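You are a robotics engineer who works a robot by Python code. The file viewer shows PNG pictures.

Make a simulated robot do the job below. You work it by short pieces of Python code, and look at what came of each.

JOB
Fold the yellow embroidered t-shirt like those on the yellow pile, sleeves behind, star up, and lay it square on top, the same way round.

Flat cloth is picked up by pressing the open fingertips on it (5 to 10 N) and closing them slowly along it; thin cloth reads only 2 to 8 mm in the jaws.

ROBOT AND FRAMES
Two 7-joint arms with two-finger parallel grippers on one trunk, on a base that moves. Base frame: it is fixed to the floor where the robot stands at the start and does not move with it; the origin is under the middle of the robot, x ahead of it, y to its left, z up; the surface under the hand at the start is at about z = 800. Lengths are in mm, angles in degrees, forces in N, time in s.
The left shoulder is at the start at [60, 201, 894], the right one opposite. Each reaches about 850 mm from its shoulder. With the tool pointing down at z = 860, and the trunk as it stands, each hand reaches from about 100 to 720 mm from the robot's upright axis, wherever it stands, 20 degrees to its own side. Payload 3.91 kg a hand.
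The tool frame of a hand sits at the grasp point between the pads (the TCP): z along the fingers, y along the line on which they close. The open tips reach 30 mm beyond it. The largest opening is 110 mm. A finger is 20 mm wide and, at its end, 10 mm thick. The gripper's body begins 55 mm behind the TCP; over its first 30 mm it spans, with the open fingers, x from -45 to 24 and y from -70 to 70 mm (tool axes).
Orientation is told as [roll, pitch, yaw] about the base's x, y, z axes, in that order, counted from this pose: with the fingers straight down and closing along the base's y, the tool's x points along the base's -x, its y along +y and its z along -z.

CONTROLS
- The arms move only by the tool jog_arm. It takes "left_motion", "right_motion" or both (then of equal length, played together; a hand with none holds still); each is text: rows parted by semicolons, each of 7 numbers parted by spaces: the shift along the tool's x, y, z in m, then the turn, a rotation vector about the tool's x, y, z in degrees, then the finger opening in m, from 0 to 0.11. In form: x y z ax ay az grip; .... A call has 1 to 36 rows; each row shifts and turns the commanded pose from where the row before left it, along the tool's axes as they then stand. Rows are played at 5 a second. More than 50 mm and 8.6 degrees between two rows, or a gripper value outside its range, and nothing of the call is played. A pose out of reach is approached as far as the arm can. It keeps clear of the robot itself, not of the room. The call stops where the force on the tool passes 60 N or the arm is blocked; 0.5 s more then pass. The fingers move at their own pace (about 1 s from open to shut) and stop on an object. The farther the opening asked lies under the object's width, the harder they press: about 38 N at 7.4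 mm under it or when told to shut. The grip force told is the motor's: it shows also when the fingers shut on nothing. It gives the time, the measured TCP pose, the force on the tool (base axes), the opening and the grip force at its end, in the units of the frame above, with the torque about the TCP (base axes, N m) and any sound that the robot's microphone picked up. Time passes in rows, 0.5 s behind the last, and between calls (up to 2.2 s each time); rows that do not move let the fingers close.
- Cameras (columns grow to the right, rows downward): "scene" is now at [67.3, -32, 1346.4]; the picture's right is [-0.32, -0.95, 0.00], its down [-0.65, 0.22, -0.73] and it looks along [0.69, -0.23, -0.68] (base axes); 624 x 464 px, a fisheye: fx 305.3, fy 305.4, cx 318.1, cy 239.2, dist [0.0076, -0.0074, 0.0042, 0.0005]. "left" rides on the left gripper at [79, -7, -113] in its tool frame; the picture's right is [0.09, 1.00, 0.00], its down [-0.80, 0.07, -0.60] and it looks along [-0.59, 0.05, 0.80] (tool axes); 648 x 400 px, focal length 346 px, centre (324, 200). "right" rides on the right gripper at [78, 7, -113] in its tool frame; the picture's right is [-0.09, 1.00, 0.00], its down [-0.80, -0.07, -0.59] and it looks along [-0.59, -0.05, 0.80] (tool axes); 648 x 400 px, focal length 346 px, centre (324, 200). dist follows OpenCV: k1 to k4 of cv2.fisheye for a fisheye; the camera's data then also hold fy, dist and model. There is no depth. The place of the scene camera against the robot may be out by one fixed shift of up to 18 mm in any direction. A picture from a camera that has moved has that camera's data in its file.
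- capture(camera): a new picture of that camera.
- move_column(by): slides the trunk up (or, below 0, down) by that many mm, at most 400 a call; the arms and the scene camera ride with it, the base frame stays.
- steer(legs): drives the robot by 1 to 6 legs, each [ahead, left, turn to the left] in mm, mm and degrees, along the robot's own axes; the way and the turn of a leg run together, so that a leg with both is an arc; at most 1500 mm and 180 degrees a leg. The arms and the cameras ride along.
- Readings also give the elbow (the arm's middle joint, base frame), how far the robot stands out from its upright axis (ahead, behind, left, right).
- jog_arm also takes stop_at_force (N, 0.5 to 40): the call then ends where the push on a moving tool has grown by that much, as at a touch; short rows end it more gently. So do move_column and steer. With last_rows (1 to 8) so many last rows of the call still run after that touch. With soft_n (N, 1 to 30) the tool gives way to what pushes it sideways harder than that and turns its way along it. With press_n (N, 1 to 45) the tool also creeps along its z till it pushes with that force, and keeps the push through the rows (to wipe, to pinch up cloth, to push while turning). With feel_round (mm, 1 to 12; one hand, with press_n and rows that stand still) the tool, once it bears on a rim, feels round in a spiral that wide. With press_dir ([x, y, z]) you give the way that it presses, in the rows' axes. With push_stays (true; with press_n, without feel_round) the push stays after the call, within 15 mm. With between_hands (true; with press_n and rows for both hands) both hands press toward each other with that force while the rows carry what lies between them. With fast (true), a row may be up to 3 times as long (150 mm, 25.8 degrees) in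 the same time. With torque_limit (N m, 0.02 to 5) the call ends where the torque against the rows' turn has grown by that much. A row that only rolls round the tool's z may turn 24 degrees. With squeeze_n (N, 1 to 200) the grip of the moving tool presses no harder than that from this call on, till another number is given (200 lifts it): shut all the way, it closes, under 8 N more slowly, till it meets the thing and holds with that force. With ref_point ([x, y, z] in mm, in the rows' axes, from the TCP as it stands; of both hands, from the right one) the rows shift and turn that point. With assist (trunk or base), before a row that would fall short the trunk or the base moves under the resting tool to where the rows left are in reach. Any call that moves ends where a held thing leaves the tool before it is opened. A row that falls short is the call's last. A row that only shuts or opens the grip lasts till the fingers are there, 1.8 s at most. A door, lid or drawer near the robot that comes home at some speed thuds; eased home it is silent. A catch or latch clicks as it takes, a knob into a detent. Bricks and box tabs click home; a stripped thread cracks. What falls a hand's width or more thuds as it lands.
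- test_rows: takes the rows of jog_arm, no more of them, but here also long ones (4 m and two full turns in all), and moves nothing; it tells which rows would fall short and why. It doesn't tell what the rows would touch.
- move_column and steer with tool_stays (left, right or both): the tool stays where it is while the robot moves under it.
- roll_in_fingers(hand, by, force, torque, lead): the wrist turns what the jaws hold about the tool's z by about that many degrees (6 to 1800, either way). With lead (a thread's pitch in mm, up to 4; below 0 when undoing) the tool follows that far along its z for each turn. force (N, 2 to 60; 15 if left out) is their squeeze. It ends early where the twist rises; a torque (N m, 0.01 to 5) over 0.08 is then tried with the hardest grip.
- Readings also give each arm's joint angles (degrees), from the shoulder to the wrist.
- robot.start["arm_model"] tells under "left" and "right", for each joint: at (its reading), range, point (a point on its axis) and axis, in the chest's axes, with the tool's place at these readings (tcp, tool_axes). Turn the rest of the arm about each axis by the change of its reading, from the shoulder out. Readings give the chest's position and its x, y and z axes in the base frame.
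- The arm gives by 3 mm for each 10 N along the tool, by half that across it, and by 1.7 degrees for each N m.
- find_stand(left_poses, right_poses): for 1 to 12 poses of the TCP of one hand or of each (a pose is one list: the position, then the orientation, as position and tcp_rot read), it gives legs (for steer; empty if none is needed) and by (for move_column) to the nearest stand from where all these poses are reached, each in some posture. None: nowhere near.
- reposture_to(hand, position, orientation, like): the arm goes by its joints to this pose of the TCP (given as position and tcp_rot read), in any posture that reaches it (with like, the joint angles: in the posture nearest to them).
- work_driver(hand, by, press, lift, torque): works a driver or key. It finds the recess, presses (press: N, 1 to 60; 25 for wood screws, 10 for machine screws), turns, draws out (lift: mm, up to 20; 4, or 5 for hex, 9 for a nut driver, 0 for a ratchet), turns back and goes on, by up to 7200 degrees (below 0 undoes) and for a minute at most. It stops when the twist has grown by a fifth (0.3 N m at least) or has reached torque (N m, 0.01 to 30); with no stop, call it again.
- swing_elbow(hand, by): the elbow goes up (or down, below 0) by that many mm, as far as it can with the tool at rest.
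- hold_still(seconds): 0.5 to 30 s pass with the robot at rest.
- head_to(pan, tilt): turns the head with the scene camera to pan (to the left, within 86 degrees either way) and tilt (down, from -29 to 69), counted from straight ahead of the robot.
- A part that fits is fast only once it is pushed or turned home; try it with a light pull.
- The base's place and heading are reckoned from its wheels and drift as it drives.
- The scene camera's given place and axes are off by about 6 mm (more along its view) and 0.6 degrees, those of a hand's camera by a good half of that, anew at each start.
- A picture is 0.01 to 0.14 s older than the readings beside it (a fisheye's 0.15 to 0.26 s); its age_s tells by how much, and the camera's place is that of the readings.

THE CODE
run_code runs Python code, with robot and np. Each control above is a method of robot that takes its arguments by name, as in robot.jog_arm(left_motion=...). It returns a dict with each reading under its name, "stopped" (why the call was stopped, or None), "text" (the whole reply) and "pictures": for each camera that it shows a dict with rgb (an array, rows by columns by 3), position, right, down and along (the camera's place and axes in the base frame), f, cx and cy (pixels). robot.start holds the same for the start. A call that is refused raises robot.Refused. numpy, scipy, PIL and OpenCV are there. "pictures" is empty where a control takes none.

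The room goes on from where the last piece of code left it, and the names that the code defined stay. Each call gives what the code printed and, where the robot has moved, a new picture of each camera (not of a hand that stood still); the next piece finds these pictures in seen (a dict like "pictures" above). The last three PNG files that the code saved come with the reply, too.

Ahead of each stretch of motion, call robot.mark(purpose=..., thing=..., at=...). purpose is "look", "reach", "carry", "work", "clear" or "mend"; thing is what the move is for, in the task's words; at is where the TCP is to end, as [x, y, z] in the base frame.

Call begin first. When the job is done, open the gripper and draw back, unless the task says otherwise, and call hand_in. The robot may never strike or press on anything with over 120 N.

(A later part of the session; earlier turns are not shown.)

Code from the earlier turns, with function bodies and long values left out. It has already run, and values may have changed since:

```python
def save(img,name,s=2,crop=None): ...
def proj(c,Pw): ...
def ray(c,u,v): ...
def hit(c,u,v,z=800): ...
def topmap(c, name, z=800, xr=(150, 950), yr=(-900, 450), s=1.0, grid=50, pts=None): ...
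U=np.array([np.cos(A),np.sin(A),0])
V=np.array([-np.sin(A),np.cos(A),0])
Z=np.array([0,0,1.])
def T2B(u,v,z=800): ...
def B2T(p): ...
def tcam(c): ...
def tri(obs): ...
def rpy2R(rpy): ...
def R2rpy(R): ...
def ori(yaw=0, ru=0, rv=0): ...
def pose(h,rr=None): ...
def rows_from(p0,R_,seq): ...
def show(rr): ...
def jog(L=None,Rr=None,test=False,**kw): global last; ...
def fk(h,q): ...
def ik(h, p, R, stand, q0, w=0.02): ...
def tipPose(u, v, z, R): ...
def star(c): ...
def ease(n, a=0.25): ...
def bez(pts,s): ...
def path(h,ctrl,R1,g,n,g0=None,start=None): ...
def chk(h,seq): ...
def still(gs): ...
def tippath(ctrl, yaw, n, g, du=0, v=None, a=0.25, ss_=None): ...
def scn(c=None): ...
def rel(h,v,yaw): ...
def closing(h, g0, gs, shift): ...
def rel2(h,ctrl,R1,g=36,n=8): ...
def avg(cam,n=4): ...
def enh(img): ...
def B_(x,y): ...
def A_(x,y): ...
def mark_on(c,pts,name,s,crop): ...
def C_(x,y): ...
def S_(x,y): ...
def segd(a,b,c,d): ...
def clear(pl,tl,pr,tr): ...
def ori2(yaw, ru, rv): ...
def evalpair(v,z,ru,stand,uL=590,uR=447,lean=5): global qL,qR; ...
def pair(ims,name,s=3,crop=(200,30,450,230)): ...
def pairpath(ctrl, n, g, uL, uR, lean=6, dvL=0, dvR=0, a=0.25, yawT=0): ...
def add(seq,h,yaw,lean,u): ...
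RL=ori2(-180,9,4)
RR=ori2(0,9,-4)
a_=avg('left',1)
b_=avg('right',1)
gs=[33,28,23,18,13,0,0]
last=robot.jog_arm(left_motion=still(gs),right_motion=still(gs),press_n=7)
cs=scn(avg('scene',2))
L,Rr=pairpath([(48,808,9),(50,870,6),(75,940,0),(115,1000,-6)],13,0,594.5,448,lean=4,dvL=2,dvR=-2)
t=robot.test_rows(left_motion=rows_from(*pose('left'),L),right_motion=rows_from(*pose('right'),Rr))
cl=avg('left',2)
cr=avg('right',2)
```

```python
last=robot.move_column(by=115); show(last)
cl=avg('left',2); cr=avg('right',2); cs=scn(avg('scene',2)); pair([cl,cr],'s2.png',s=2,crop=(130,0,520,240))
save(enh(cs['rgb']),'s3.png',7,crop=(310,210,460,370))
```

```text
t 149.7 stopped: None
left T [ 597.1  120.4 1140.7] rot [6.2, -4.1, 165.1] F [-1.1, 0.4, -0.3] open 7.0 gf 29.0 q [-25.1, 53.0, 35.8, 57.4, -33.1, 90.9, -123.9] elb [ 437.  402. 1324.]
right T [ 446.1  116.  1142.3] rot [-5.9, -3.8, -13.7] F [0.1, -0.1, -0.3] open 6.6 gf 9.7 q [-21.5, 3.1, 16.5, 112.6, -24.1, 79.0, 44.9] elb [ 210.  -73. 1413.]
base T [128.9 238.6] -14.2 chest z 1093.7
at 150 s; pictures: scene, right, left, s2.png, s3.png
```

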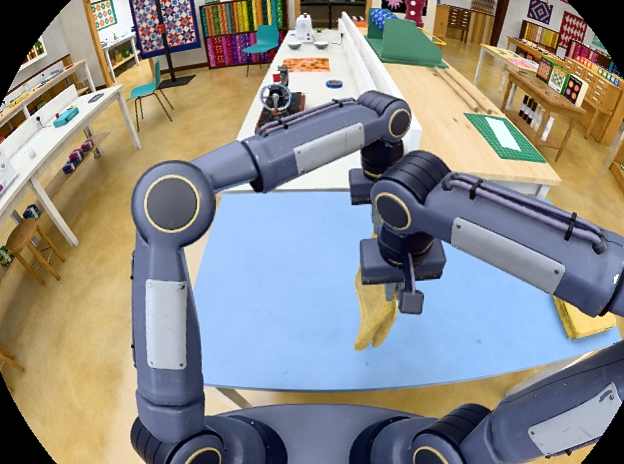

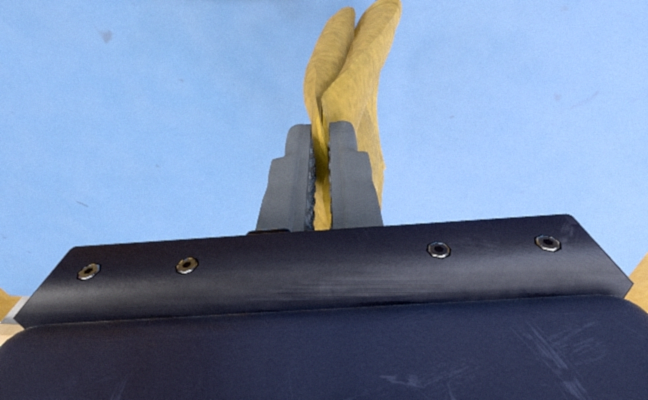

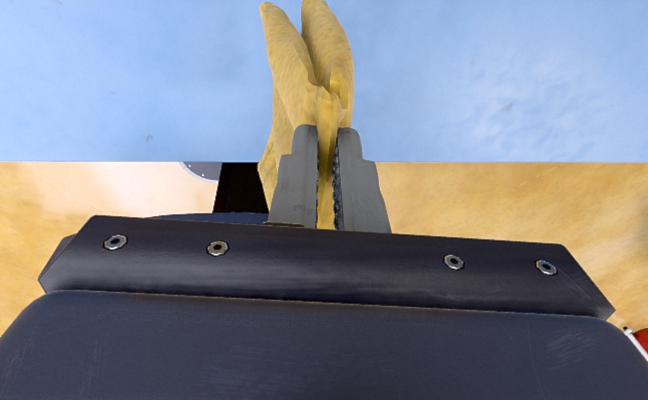

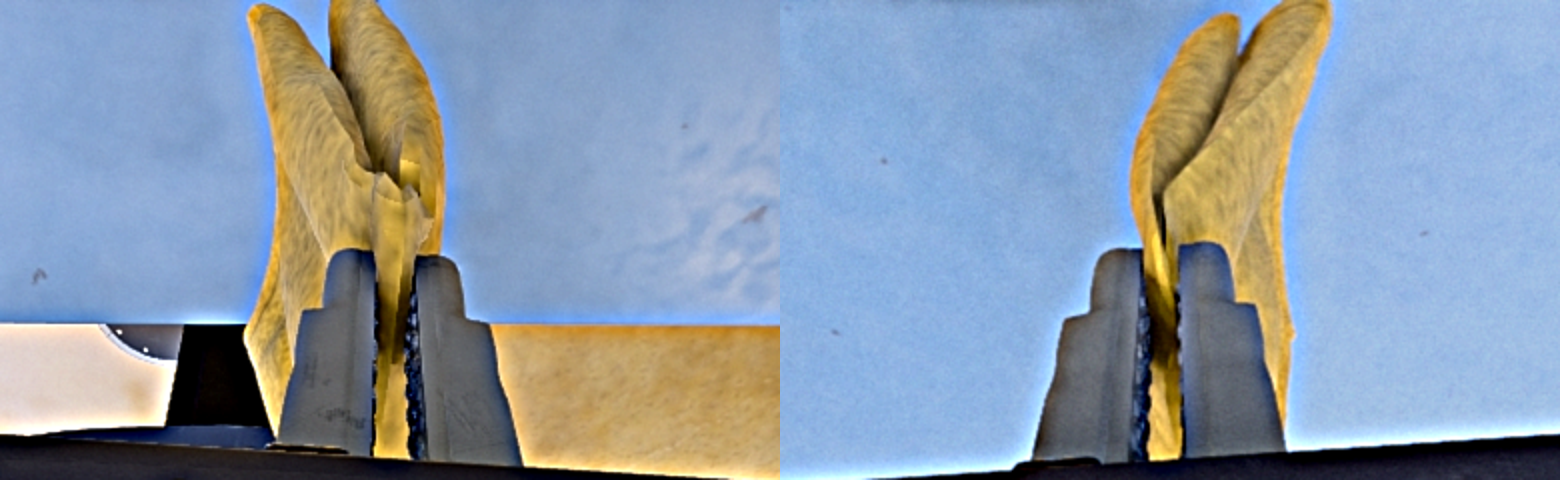

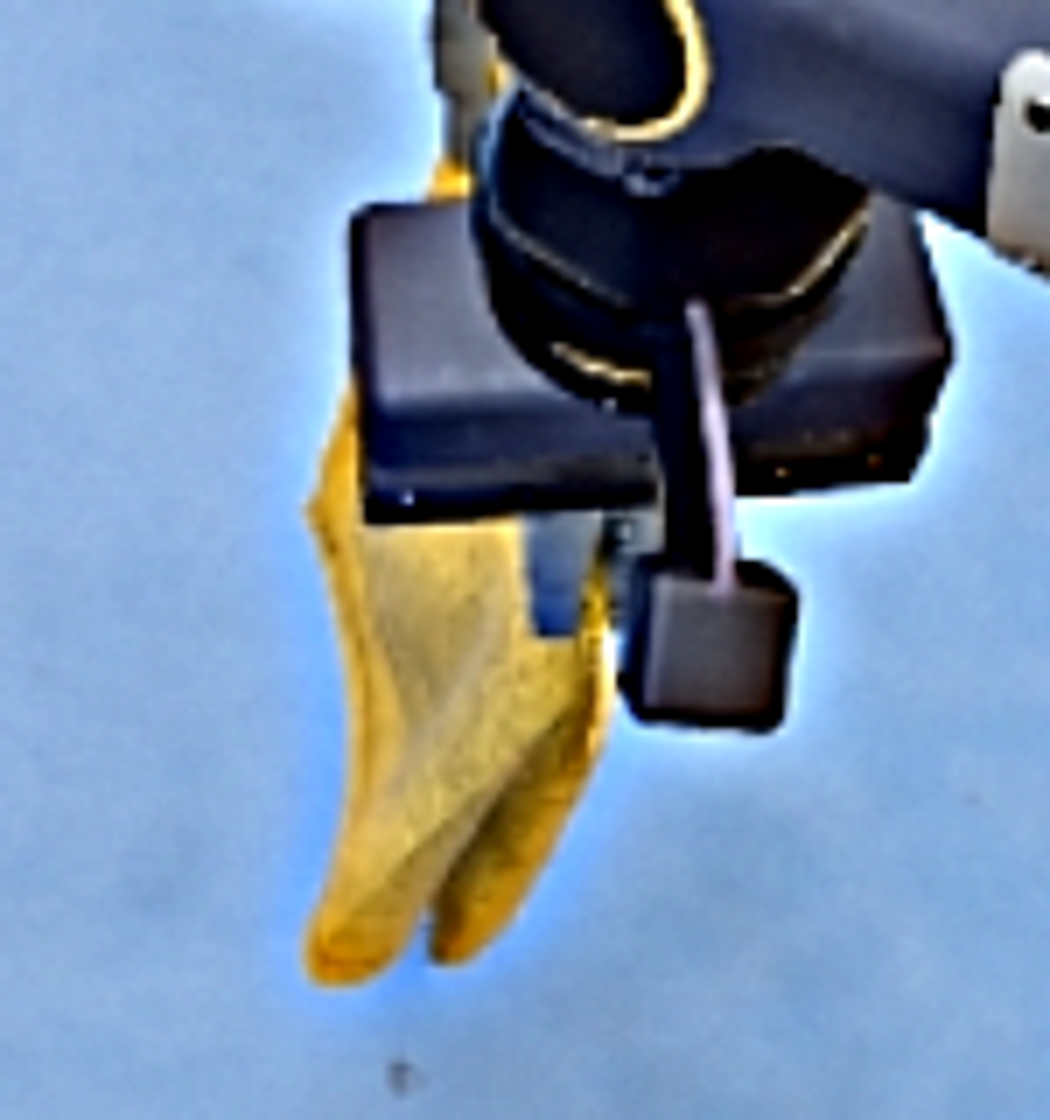

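```python
robot.mark(purpose="carry", thing="folded yellow t-shirt to the yellow pile", at=T2B(585,-540,900).round().tolist())
last=robot.steer(legs=[[0,-712,0]]); show(last)
cl=avg('left',3); cr=avg('right',3); cs=scn(avg('scene',3))
PL1,PR1,PS1=cl,cr,cs
save(enh(cl['rgb']),'s1.png',3,crop=(230,0,648,240)); save(enh(cr['rgb']),'s2.png',3,crop=(0,0,418,240))
topmap(tcam(cs),'m0.png',z=850,xr=(330,750),yr=(-900,-400),s=2.2,grid=25)
```

```text
t 154.0 stopped: None
left T [ 598.3 -597.5 1141.6] rot [6.2, -4.0, 165.2] F [-0.9, 0.5, -0.2] open 7.0 gf 29.1 q [-25.1, 53.0, 35.8, 57.3, -33.1, 91.0, -123.9] elb [ 437. -316. 1324.]
right T [ 447.7 -600.8 1143. ] rot [-6.3, -3.8, -13.5] F [0.4, -0.1, -0.6] open 6.6 gf 10.0 q [-21.8, 3.4, 16.7, 112.3, -24.3, 79.4, 45.3] elb [ 214. -791. 1413.]
base T [ 138.4 -482.6] -14.0 chest z 1093.7
at 154 s; pictures: scene, right, left, s1.png, s2.png, m0.png
```

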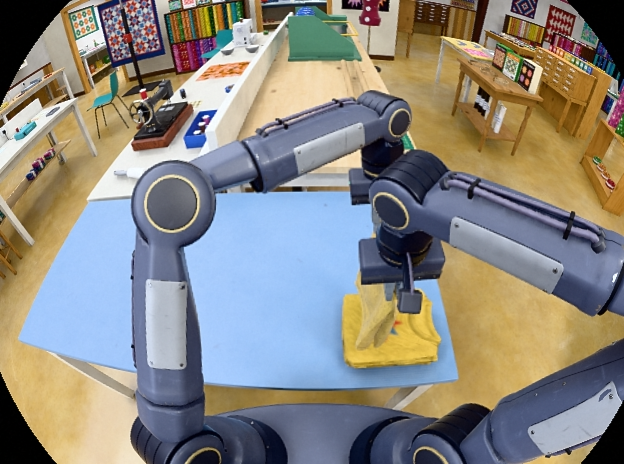

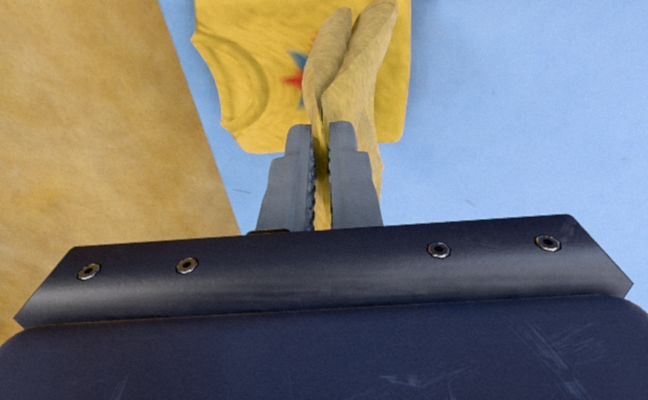

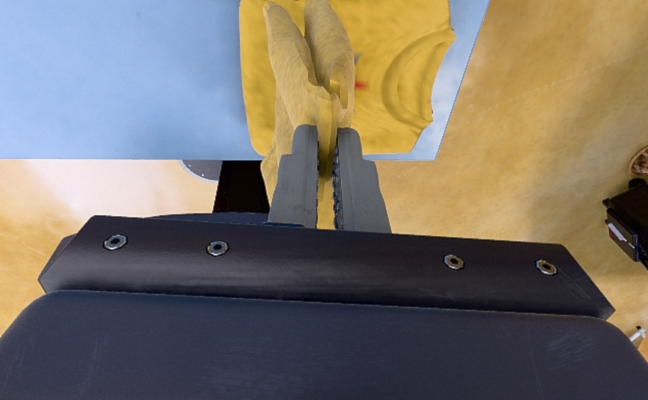

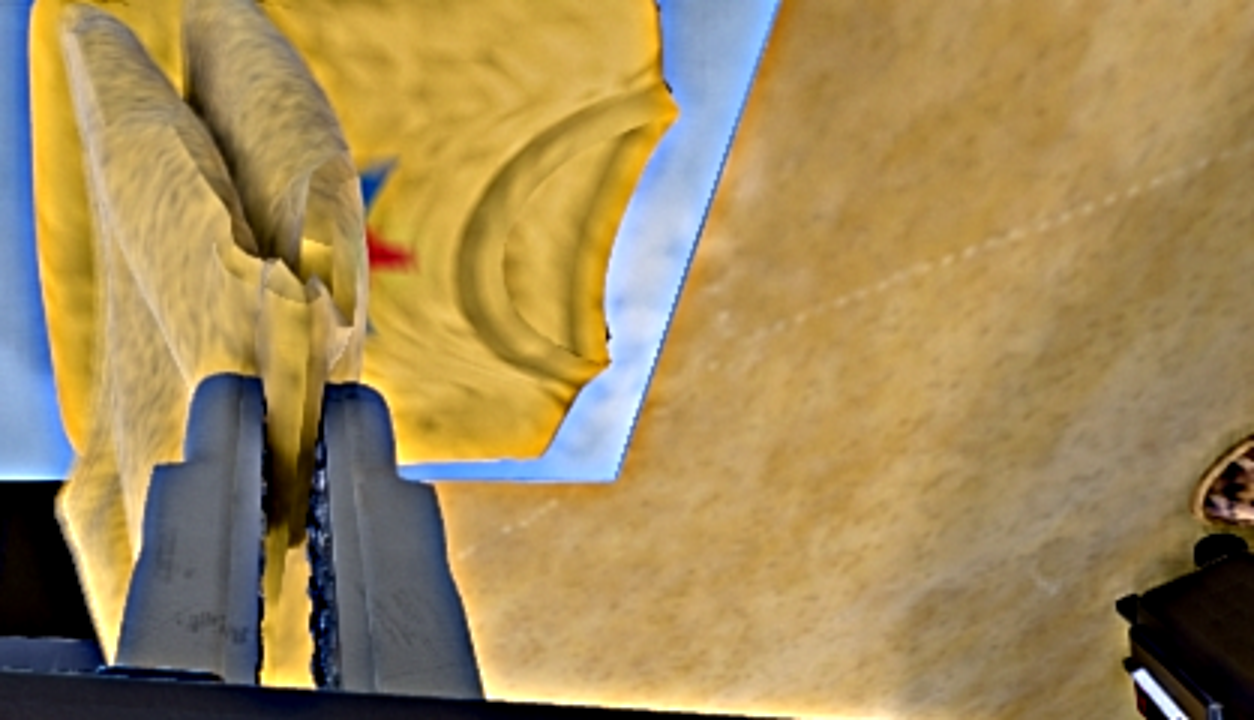

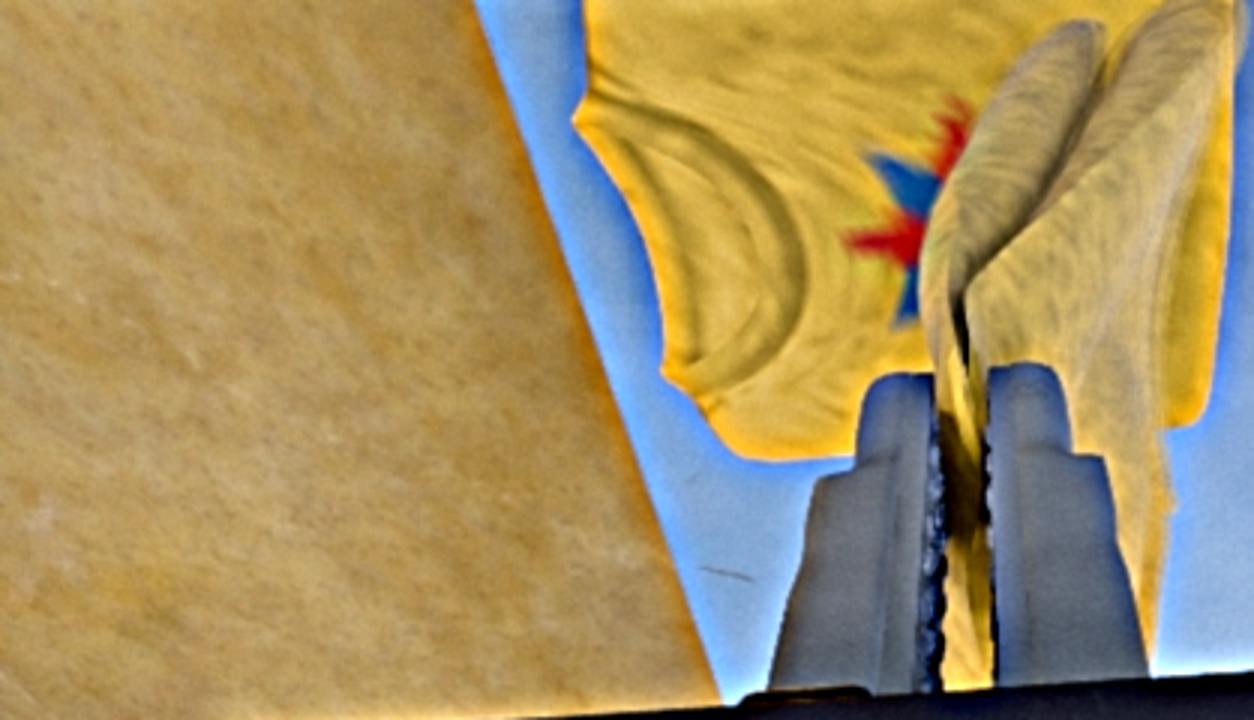

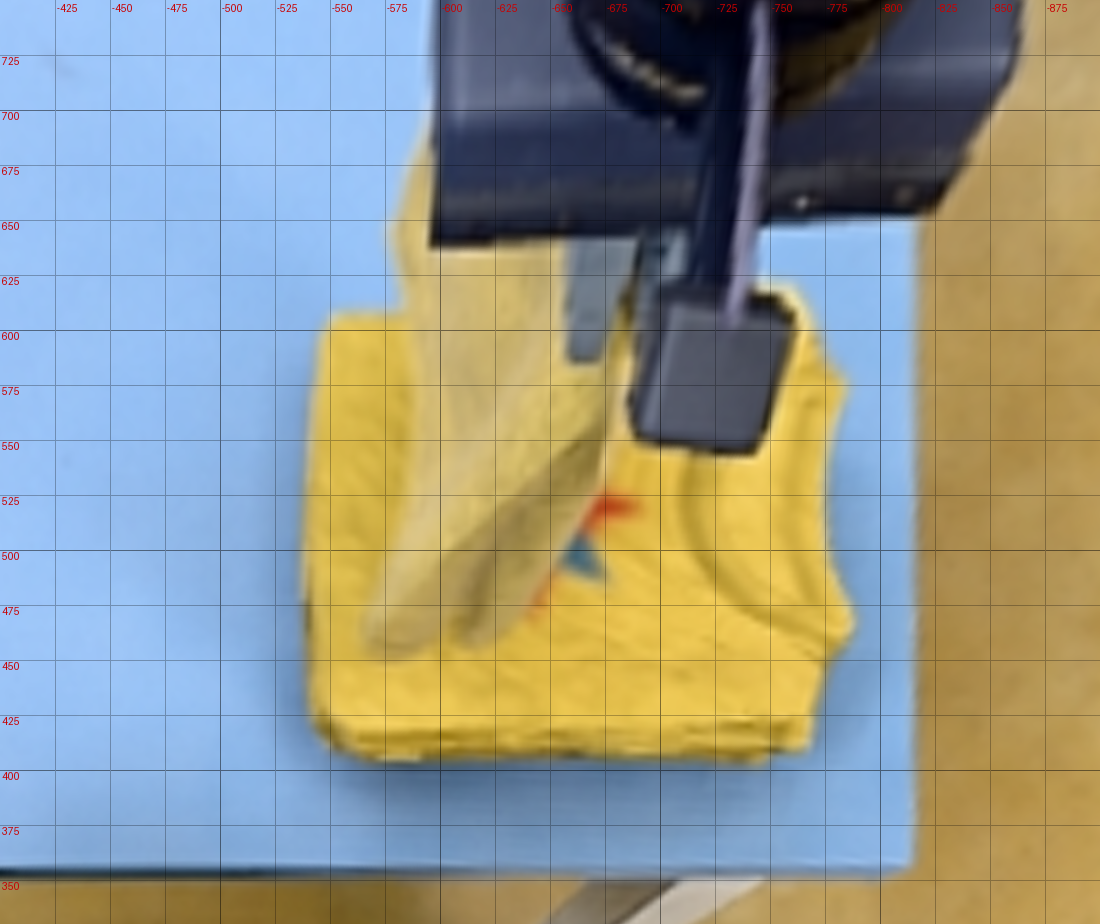

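```python
def l_(x,y): return (PL1,230+(x-1)/3,(y-1)/3)
def r_(x,y): return (PR1,(x-1)/3,(y-1)/3)
for nm,o in (('near neck',[l_(608,366),r_(573,122)]),('far neck',[l_(678,115),r_(662,373)]),('star tip',[l_(415,262),r_(845,241)]),('far blue tip',[l_(398,160),r_(893,326)])):
    p,e=tri(o); print(nm,B2T(p).round(1),e, 'scene px',proj(PS1,p).round(1))
topmap(tcam(PL1),'m1.png',z=850,xr=(370,660),yr=(-830,-500),s=3,grid=25)
topmap(tcam(PR1),'m2.png',z=850,xr=(370,660),yr=(-830,-500),s=3,grid=25)
```

```text
near neck [ 468.6 -792.8  833.6] [array([0.6, 0.2]), array([ 0.8, -0.1])] scene px [439.9 340.2]
far neck [ 578.  -787.5  835.1] [array([0.5, 0.1]), array([ 0.5, -0.1])] scene px [430.6 303.7]
star tip [ 517.7 -690.1  842.5] [array([-0.1,  0. ]), array([-0.1,  0. ])] scene px [400.4 324.1]
far blue tip [ 556.8 -676.6  839.7] [array([-0.6, -0.1]), array([-0.5,  0.1])] scene px [393.2 311.5]
at 154 s; pictures: m1.png, m2.png
```

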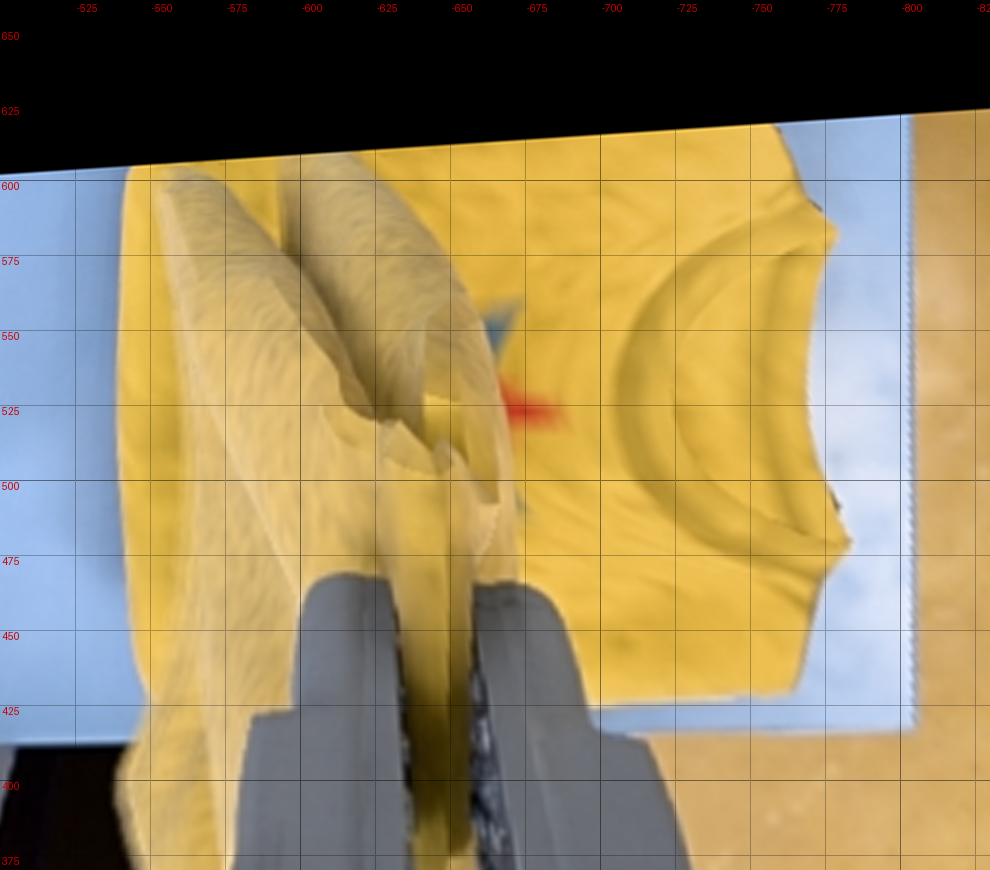

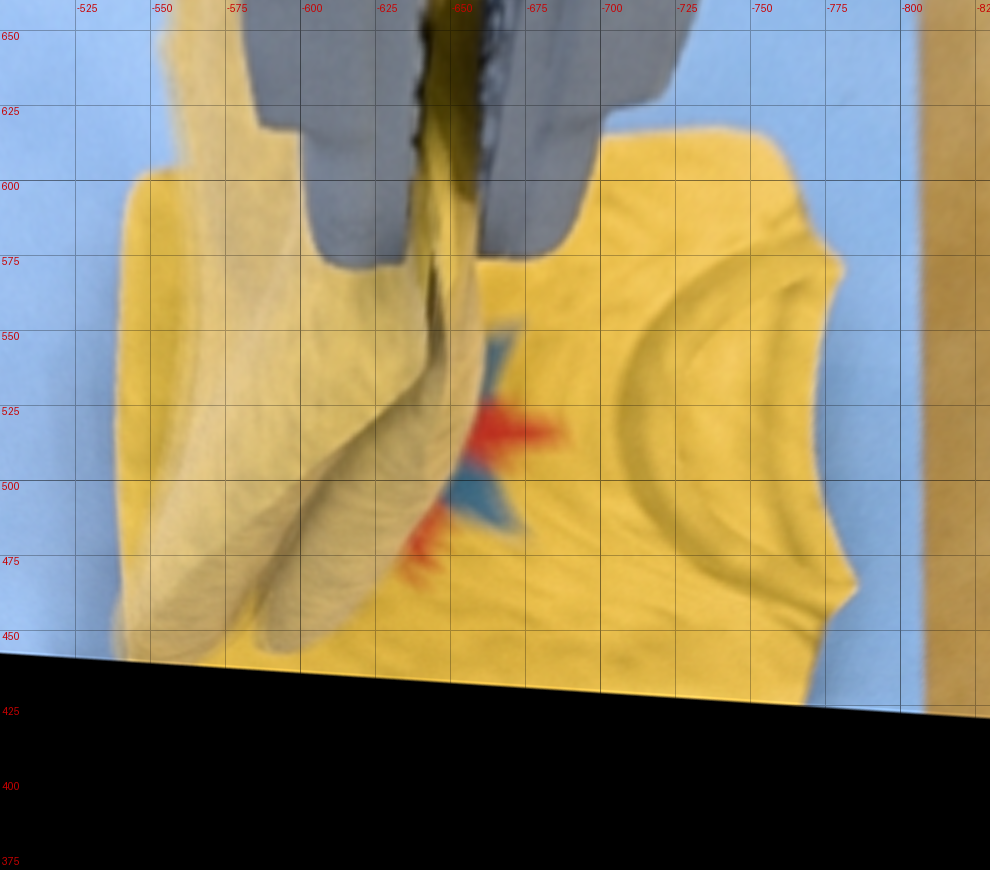

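```python
L,Rr=pairpath([(-602,1113,-6),(-700,1112,-18),(-800,1090,-30),(-822,1072,-31)],13,0,594,447.5,lean=4,dvL=3,dvR=-3)
print(chk('left',L),chk('right',Rr))
t=robot.test_rows(left_motion=rows_from(*pose('left'),L),right_motion=rows_from(*pose('right'),Rr)); print(t['text'])
if 'every row' in t['text']:
    jog(L,Rr)
    cl=avg('left',3); cr=avg('right',3); cs=scn(avg('scene',3)); PL2,PR2,PS2=cl,cr,cs
    pair([cl,cr],'s2.png',s=2,crop=(130,0,520,240))
    save(enh(cs['rgb']),'s3.png',6,crop=(320,200,520,390))
```

```text
(np.float64(20.3), 2.6) (np.float64(20.3), 2.6)
every row is in reach
t 158.9 stopped: None
left T [ 596.1 -803.4 1098.3] rot [31.1, -3.3, 163.8] F [-1.1, 0.4, -0.8] open 6.6 gf 27.8 q [-36.2, 73.4, 39.9, 37.7, -29.6, 69.7, -123.4] elb [ 454. -426. 1250.]
right T [ 444.7 -810.5 1097.9] rot [-30.7, -3.3, -12.1] F [0.0, 0.2, -0.4] open 6.6 gf 10.0 q [-7.4, -5.2, 2.3, 125.8, -53.1, 74.5, 30.4] elb [ 164. -802. 1409.]
base T [ 138.4 -482.6] -14.0 chest z 1093.7
left joints allow a turn about the tool's z of: [50.0, -310.0]
right joints allow a turn about the tool's z of: [140.0, -200.0]
at 159 s; pictures: scene, right, left, s2.png, s3.png
```

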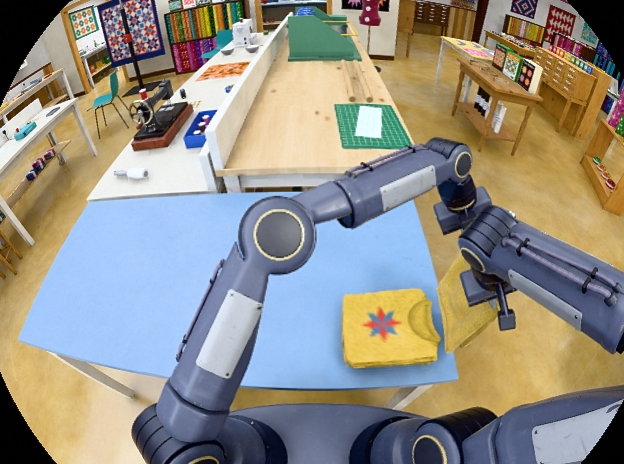

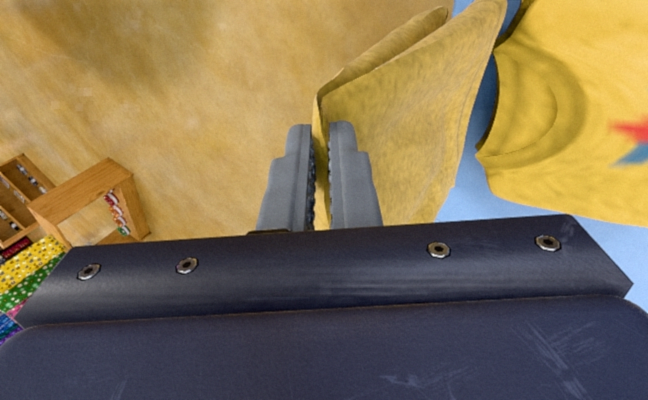

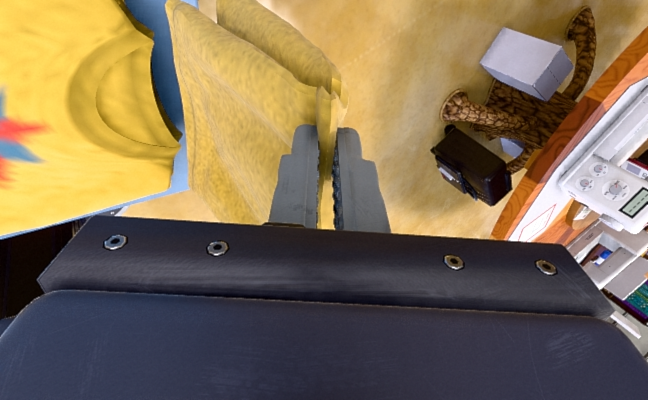

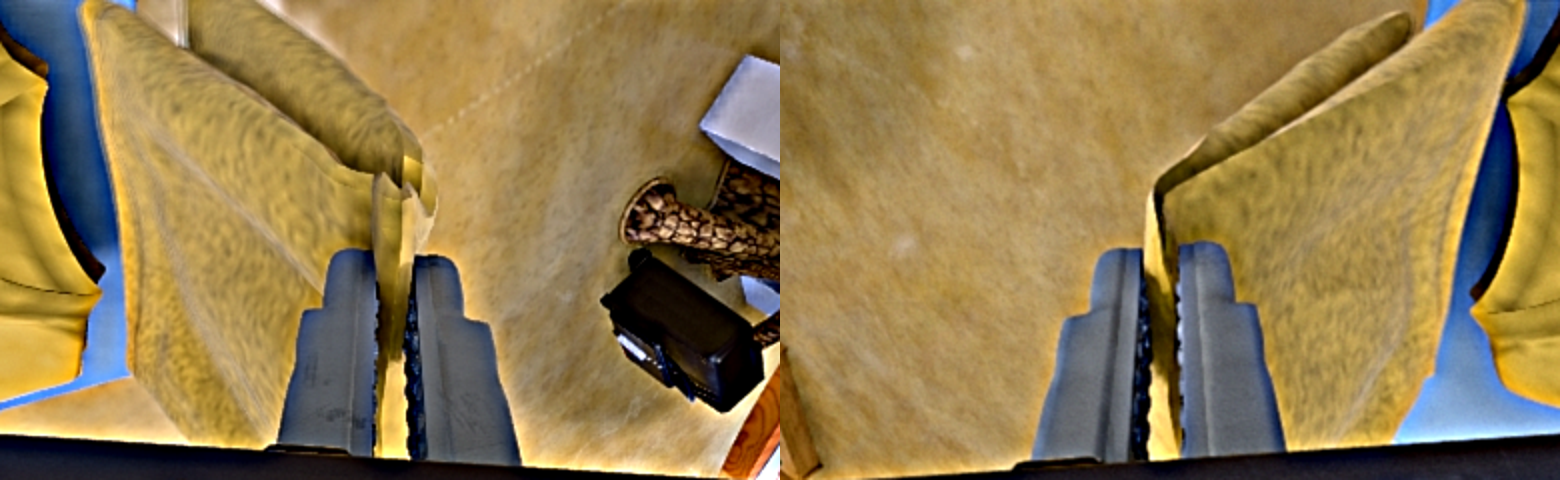

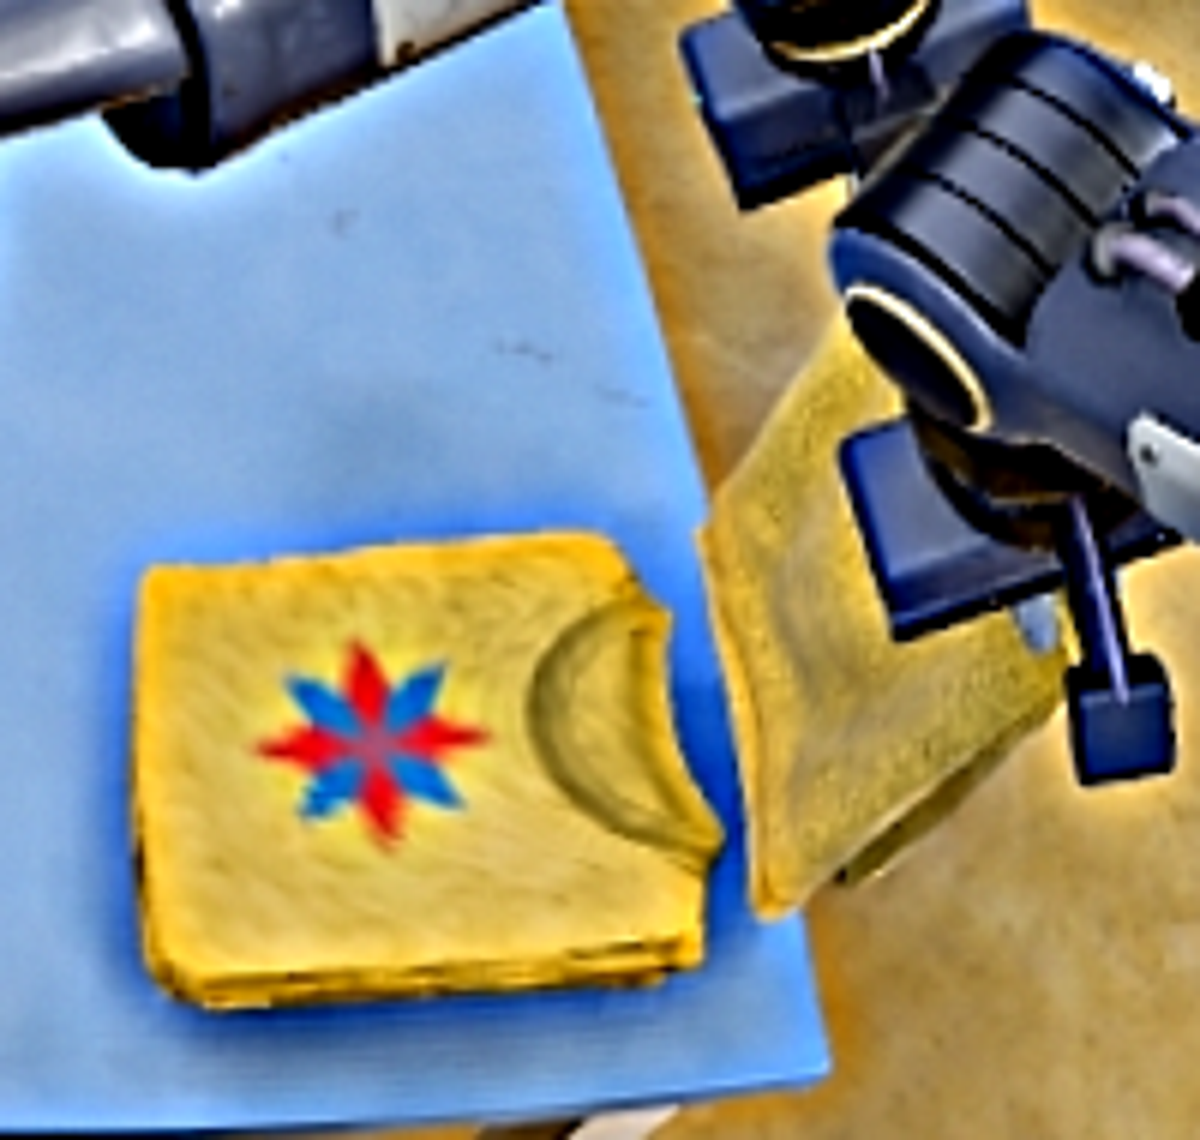

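```python
for nm,o in (('near hem',[(PL2,196,189),(PR2,507,3),(PS2,320+757/6,200+915/6)]),('far hem',[(PR2,456,189),(PL2,172,3),(PS2,320+697/6,200+530/6)])):
    p,e=tri(o); print(nm,B2T(p).round(1),e)
    p,e=tri(o[:2]); print(nm,B2T(p).round(1),e)
topmap(tcam(PS2),'m0.png',z=840,xr=(370,660),yr=(-830,-500),s=3,grid=25)
```

```text
near hem [ 425.3 -789.1  861.5] [array([-3.4,  1.2]), array([-7.9, -2.5]), array([-0.9, -0.8])]
near hem [ 427.  -787.9  862.8] [array([-4.4,  1. ]), array([-7. ,  0.4])]
far hem [ 611.1 -798.8  863.2] [array([-6.1, -1.4]), array([-3.5,  2.4]), array([-1.4, -0.5])]
far hem [ 612.5 -797.1  862.3] [array([-4.5, -0.5]), array([-6.4,  0.2])]
at 159 s; pictures: m0.png
```

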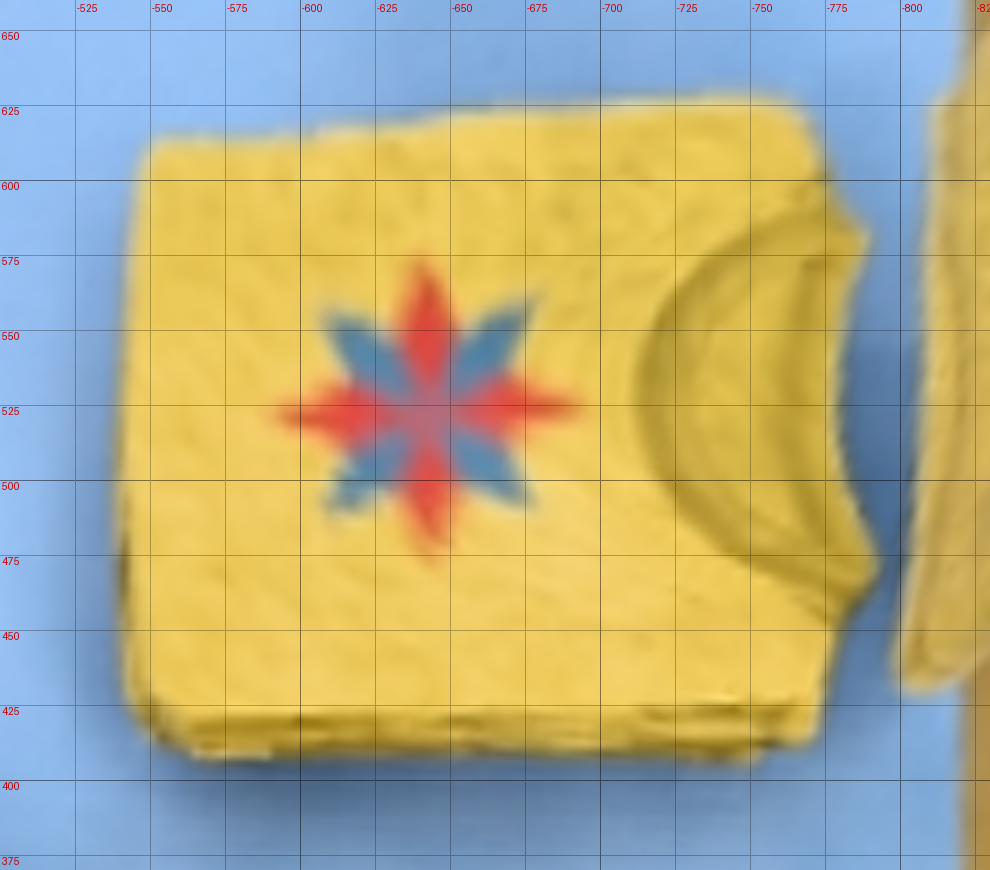

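```python
ctrl=[(-822,1072,-31),(-812,1030,-31),(-750,1050,-34),(-640,950,-42),(-561,871,-50)]
La,Ra=pairpath(ctrl,28,0,594,447.5,lean=4,dvL=4.5,dvR=-3.5,a=0.15)
n=len(La)
for i in range(n):
    s=np.clip((i+1-6)/(n-6),0,1); La[i]=(La[i][0]-U*6.5*s,La[i][1],0); Ra[i]=(Ra[i][0]-U*6.5*s,Ra[i][1],0)
print([B2T(x[0]+30*x[1][:,2]).round().tolist() for x in La[::2]])
t=robot.test_rows(left_motion=rows_from(*pose('left'),La),right_motion=rows_from(*pose('right'),Ra)); print(t['text'])
if 'every row' in t['text']:
    jog(La[:13],Ra[:13])
    cl=avg('left',2); cr=avg('right',2); cs=scn(avg('scene',2))
    pair([cl,cr],'s2.png',s=2,crop=(130,0,520,240))
    save(enh(cs['rgb']),'s3.png',6,crop=(320,200,520,390))
```

```text
[[594.0, -816.0, 1068.0], [594.0, -807.0, 1055.0], [594.0, -785.0, 1041.0], [594.0, -761.0, 1029.0], [593.0, -737.0, 1017.0], [593.0, -714.0, 1003.0], [592.0, -692.0, 988.0], [591.0, -670.0, 972.0], [591.0, -649.0, 956.0], [590.0, -629.0, 939.0], [590.0, -609.0, 921.0], [589.0, -589.0, 903.0], [588.0, -571.0, 885.0], [588.0, -559.0, 873.0]]
every row is in reach
t 164.7 stopped: None
left T [ 593.9 -673.7 1011.5] rot [38.5, -3.1, 163.2] F [-0.8, 0.0, -0.6] open 6.6 gf 27.4 q [-9.1, 62.4, 43.0, 80.1, -29.2, 42.7, -129.4] elb [ 488. -270. 1257.]
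right T [ 444.  -680.9 1010.8] rot [-38.7, -3.2, -11.7] F [-0.2, 0.3, -0.1] open 6.6 gf 10.1 q [-22.2, 24.7, 11.7, 129.5, -54.7, 76.9, 71.4] elb [ 325. -738. 1401.]
base T [ 138.4 -482.6] -14.0 chest z 1093.7
left joints allow a turn about the tool's z of: [60.0, -360.0]
right joints allow a turn about the tool's z of: [110.0, -260.0]
at 165 s; pictures: scene, right, left, s2.png, s3.png
```

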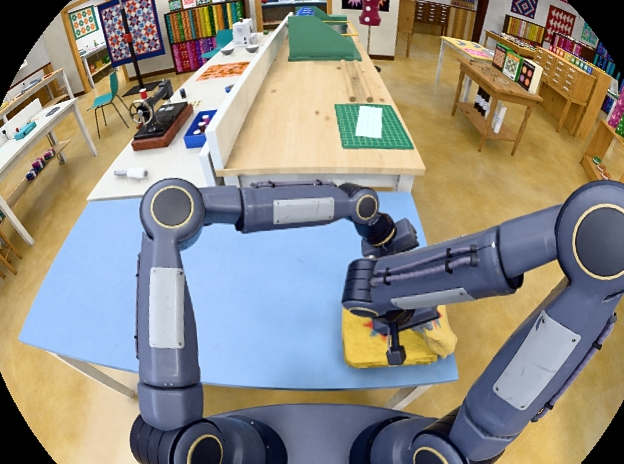

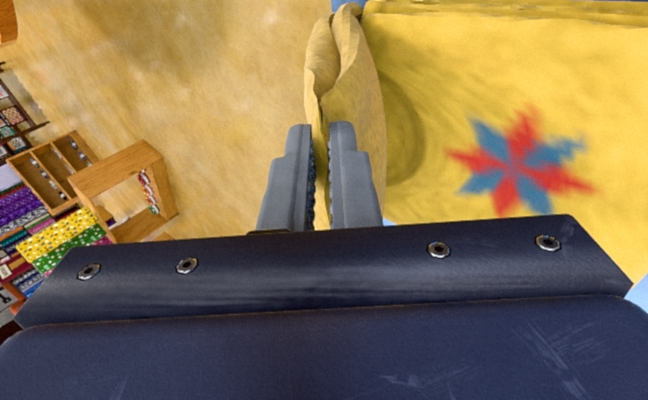

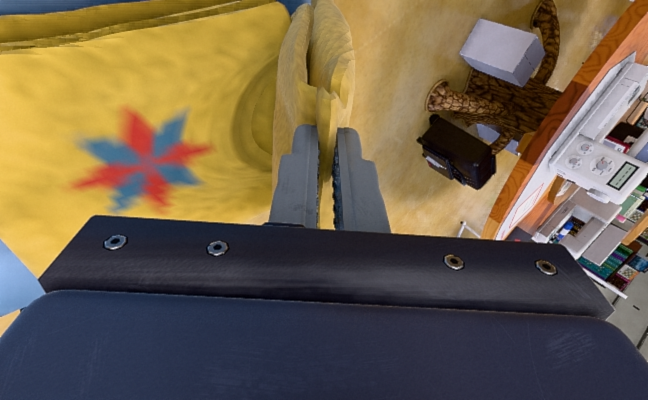

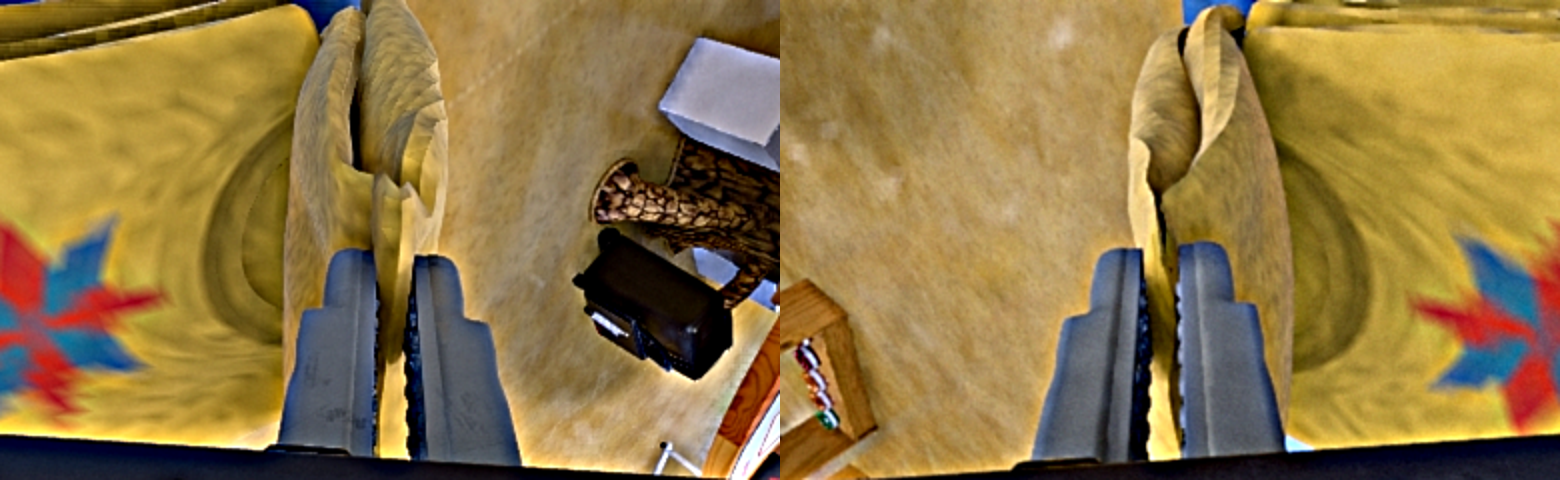

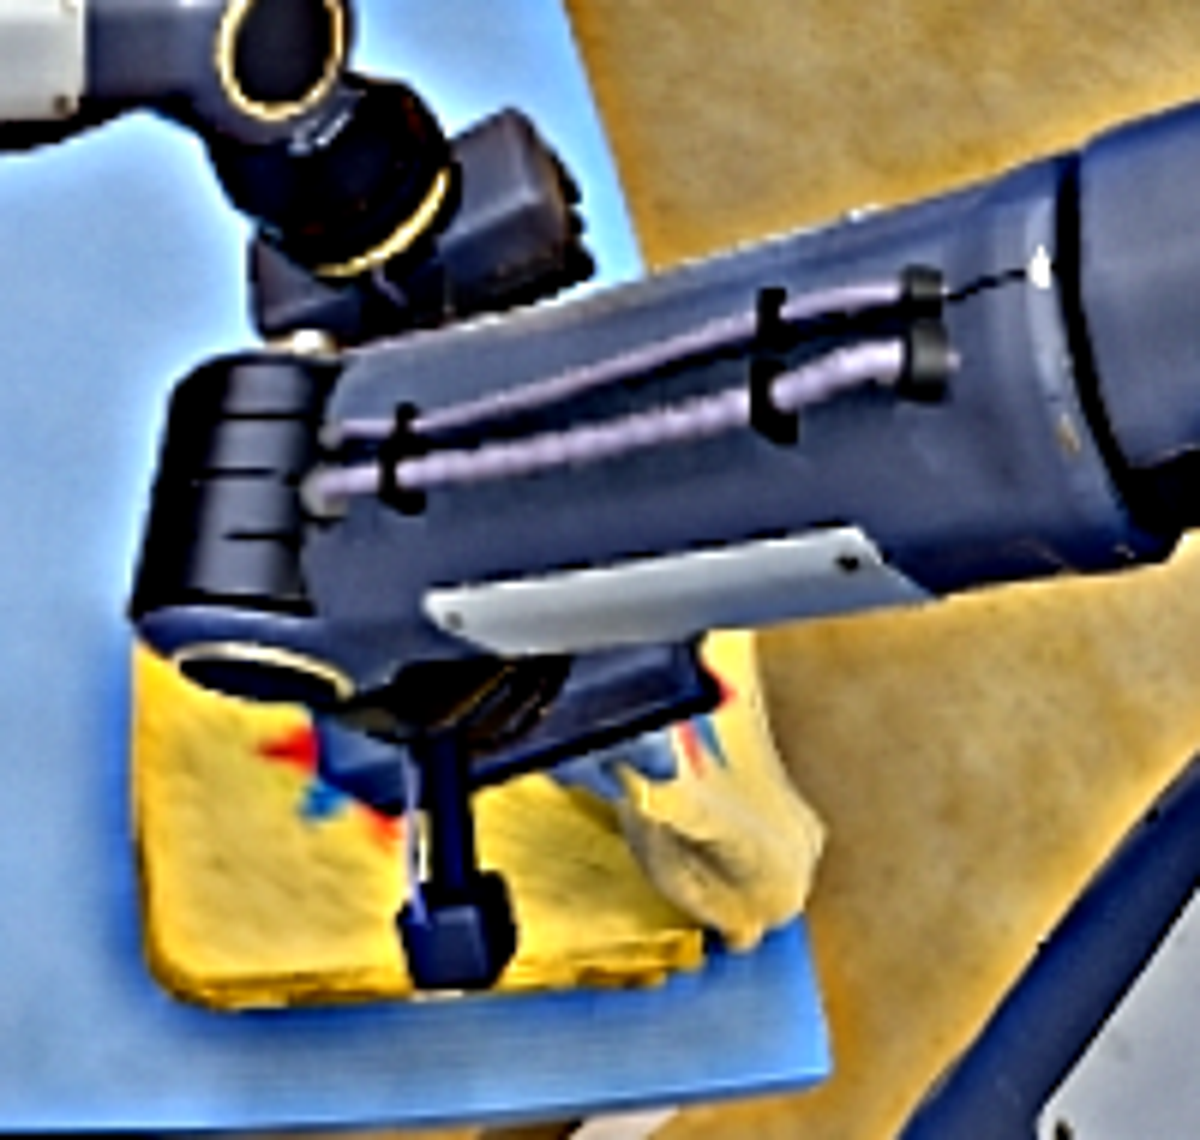

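```python
jog(La[13:],Ra[13:])
cl=avg('left',2); cr=avg('right',2); cs=scn(avg('scene',2))
pair([cl,cr],'s2.png',s=2,crop=(130,0,520,240))
save(enh(cs['rgb']),'s3.png',6,crop=(320,200,520,390))
topmap(tcam(cs),'m0.png',z=860,xr=(370,660),yr=(-850,-500),s=3,grid=25)
```

```text
t 168.3 stopped: None
left T [ 589.5 -532.8  891.6] rot [50.3, -2.8, 162.7] F [-0.9, -1.8, 3.3] open 6.6 gf 28.4 q [24.7, 71.6, 48.8, 98.0, -32.9, 30.0, -153.2] elb [ 483. -116. 1149.]
right T [ 439.4 -541.3  890.3] rot [-50.4, -2.7, -11.3] F [-1.4, -1.5, 3.4] open 6.6 gf 10.2 q [-38.4, 66.4, 10.9, 107.9, -52.2, 82.0, 93.3] elb [ 437. -548. 1287.]
base T [ 138.4 -482.7] -14.0 chest z 1094.2
left joints allow a turn about the tool's z of: [40.0, -360.0]
right joints allow a turn about the tool's z of: [140.0, -280.0]
at 169 s; pictures: scene, right, left, s2.png, s3.png, m0.png
```

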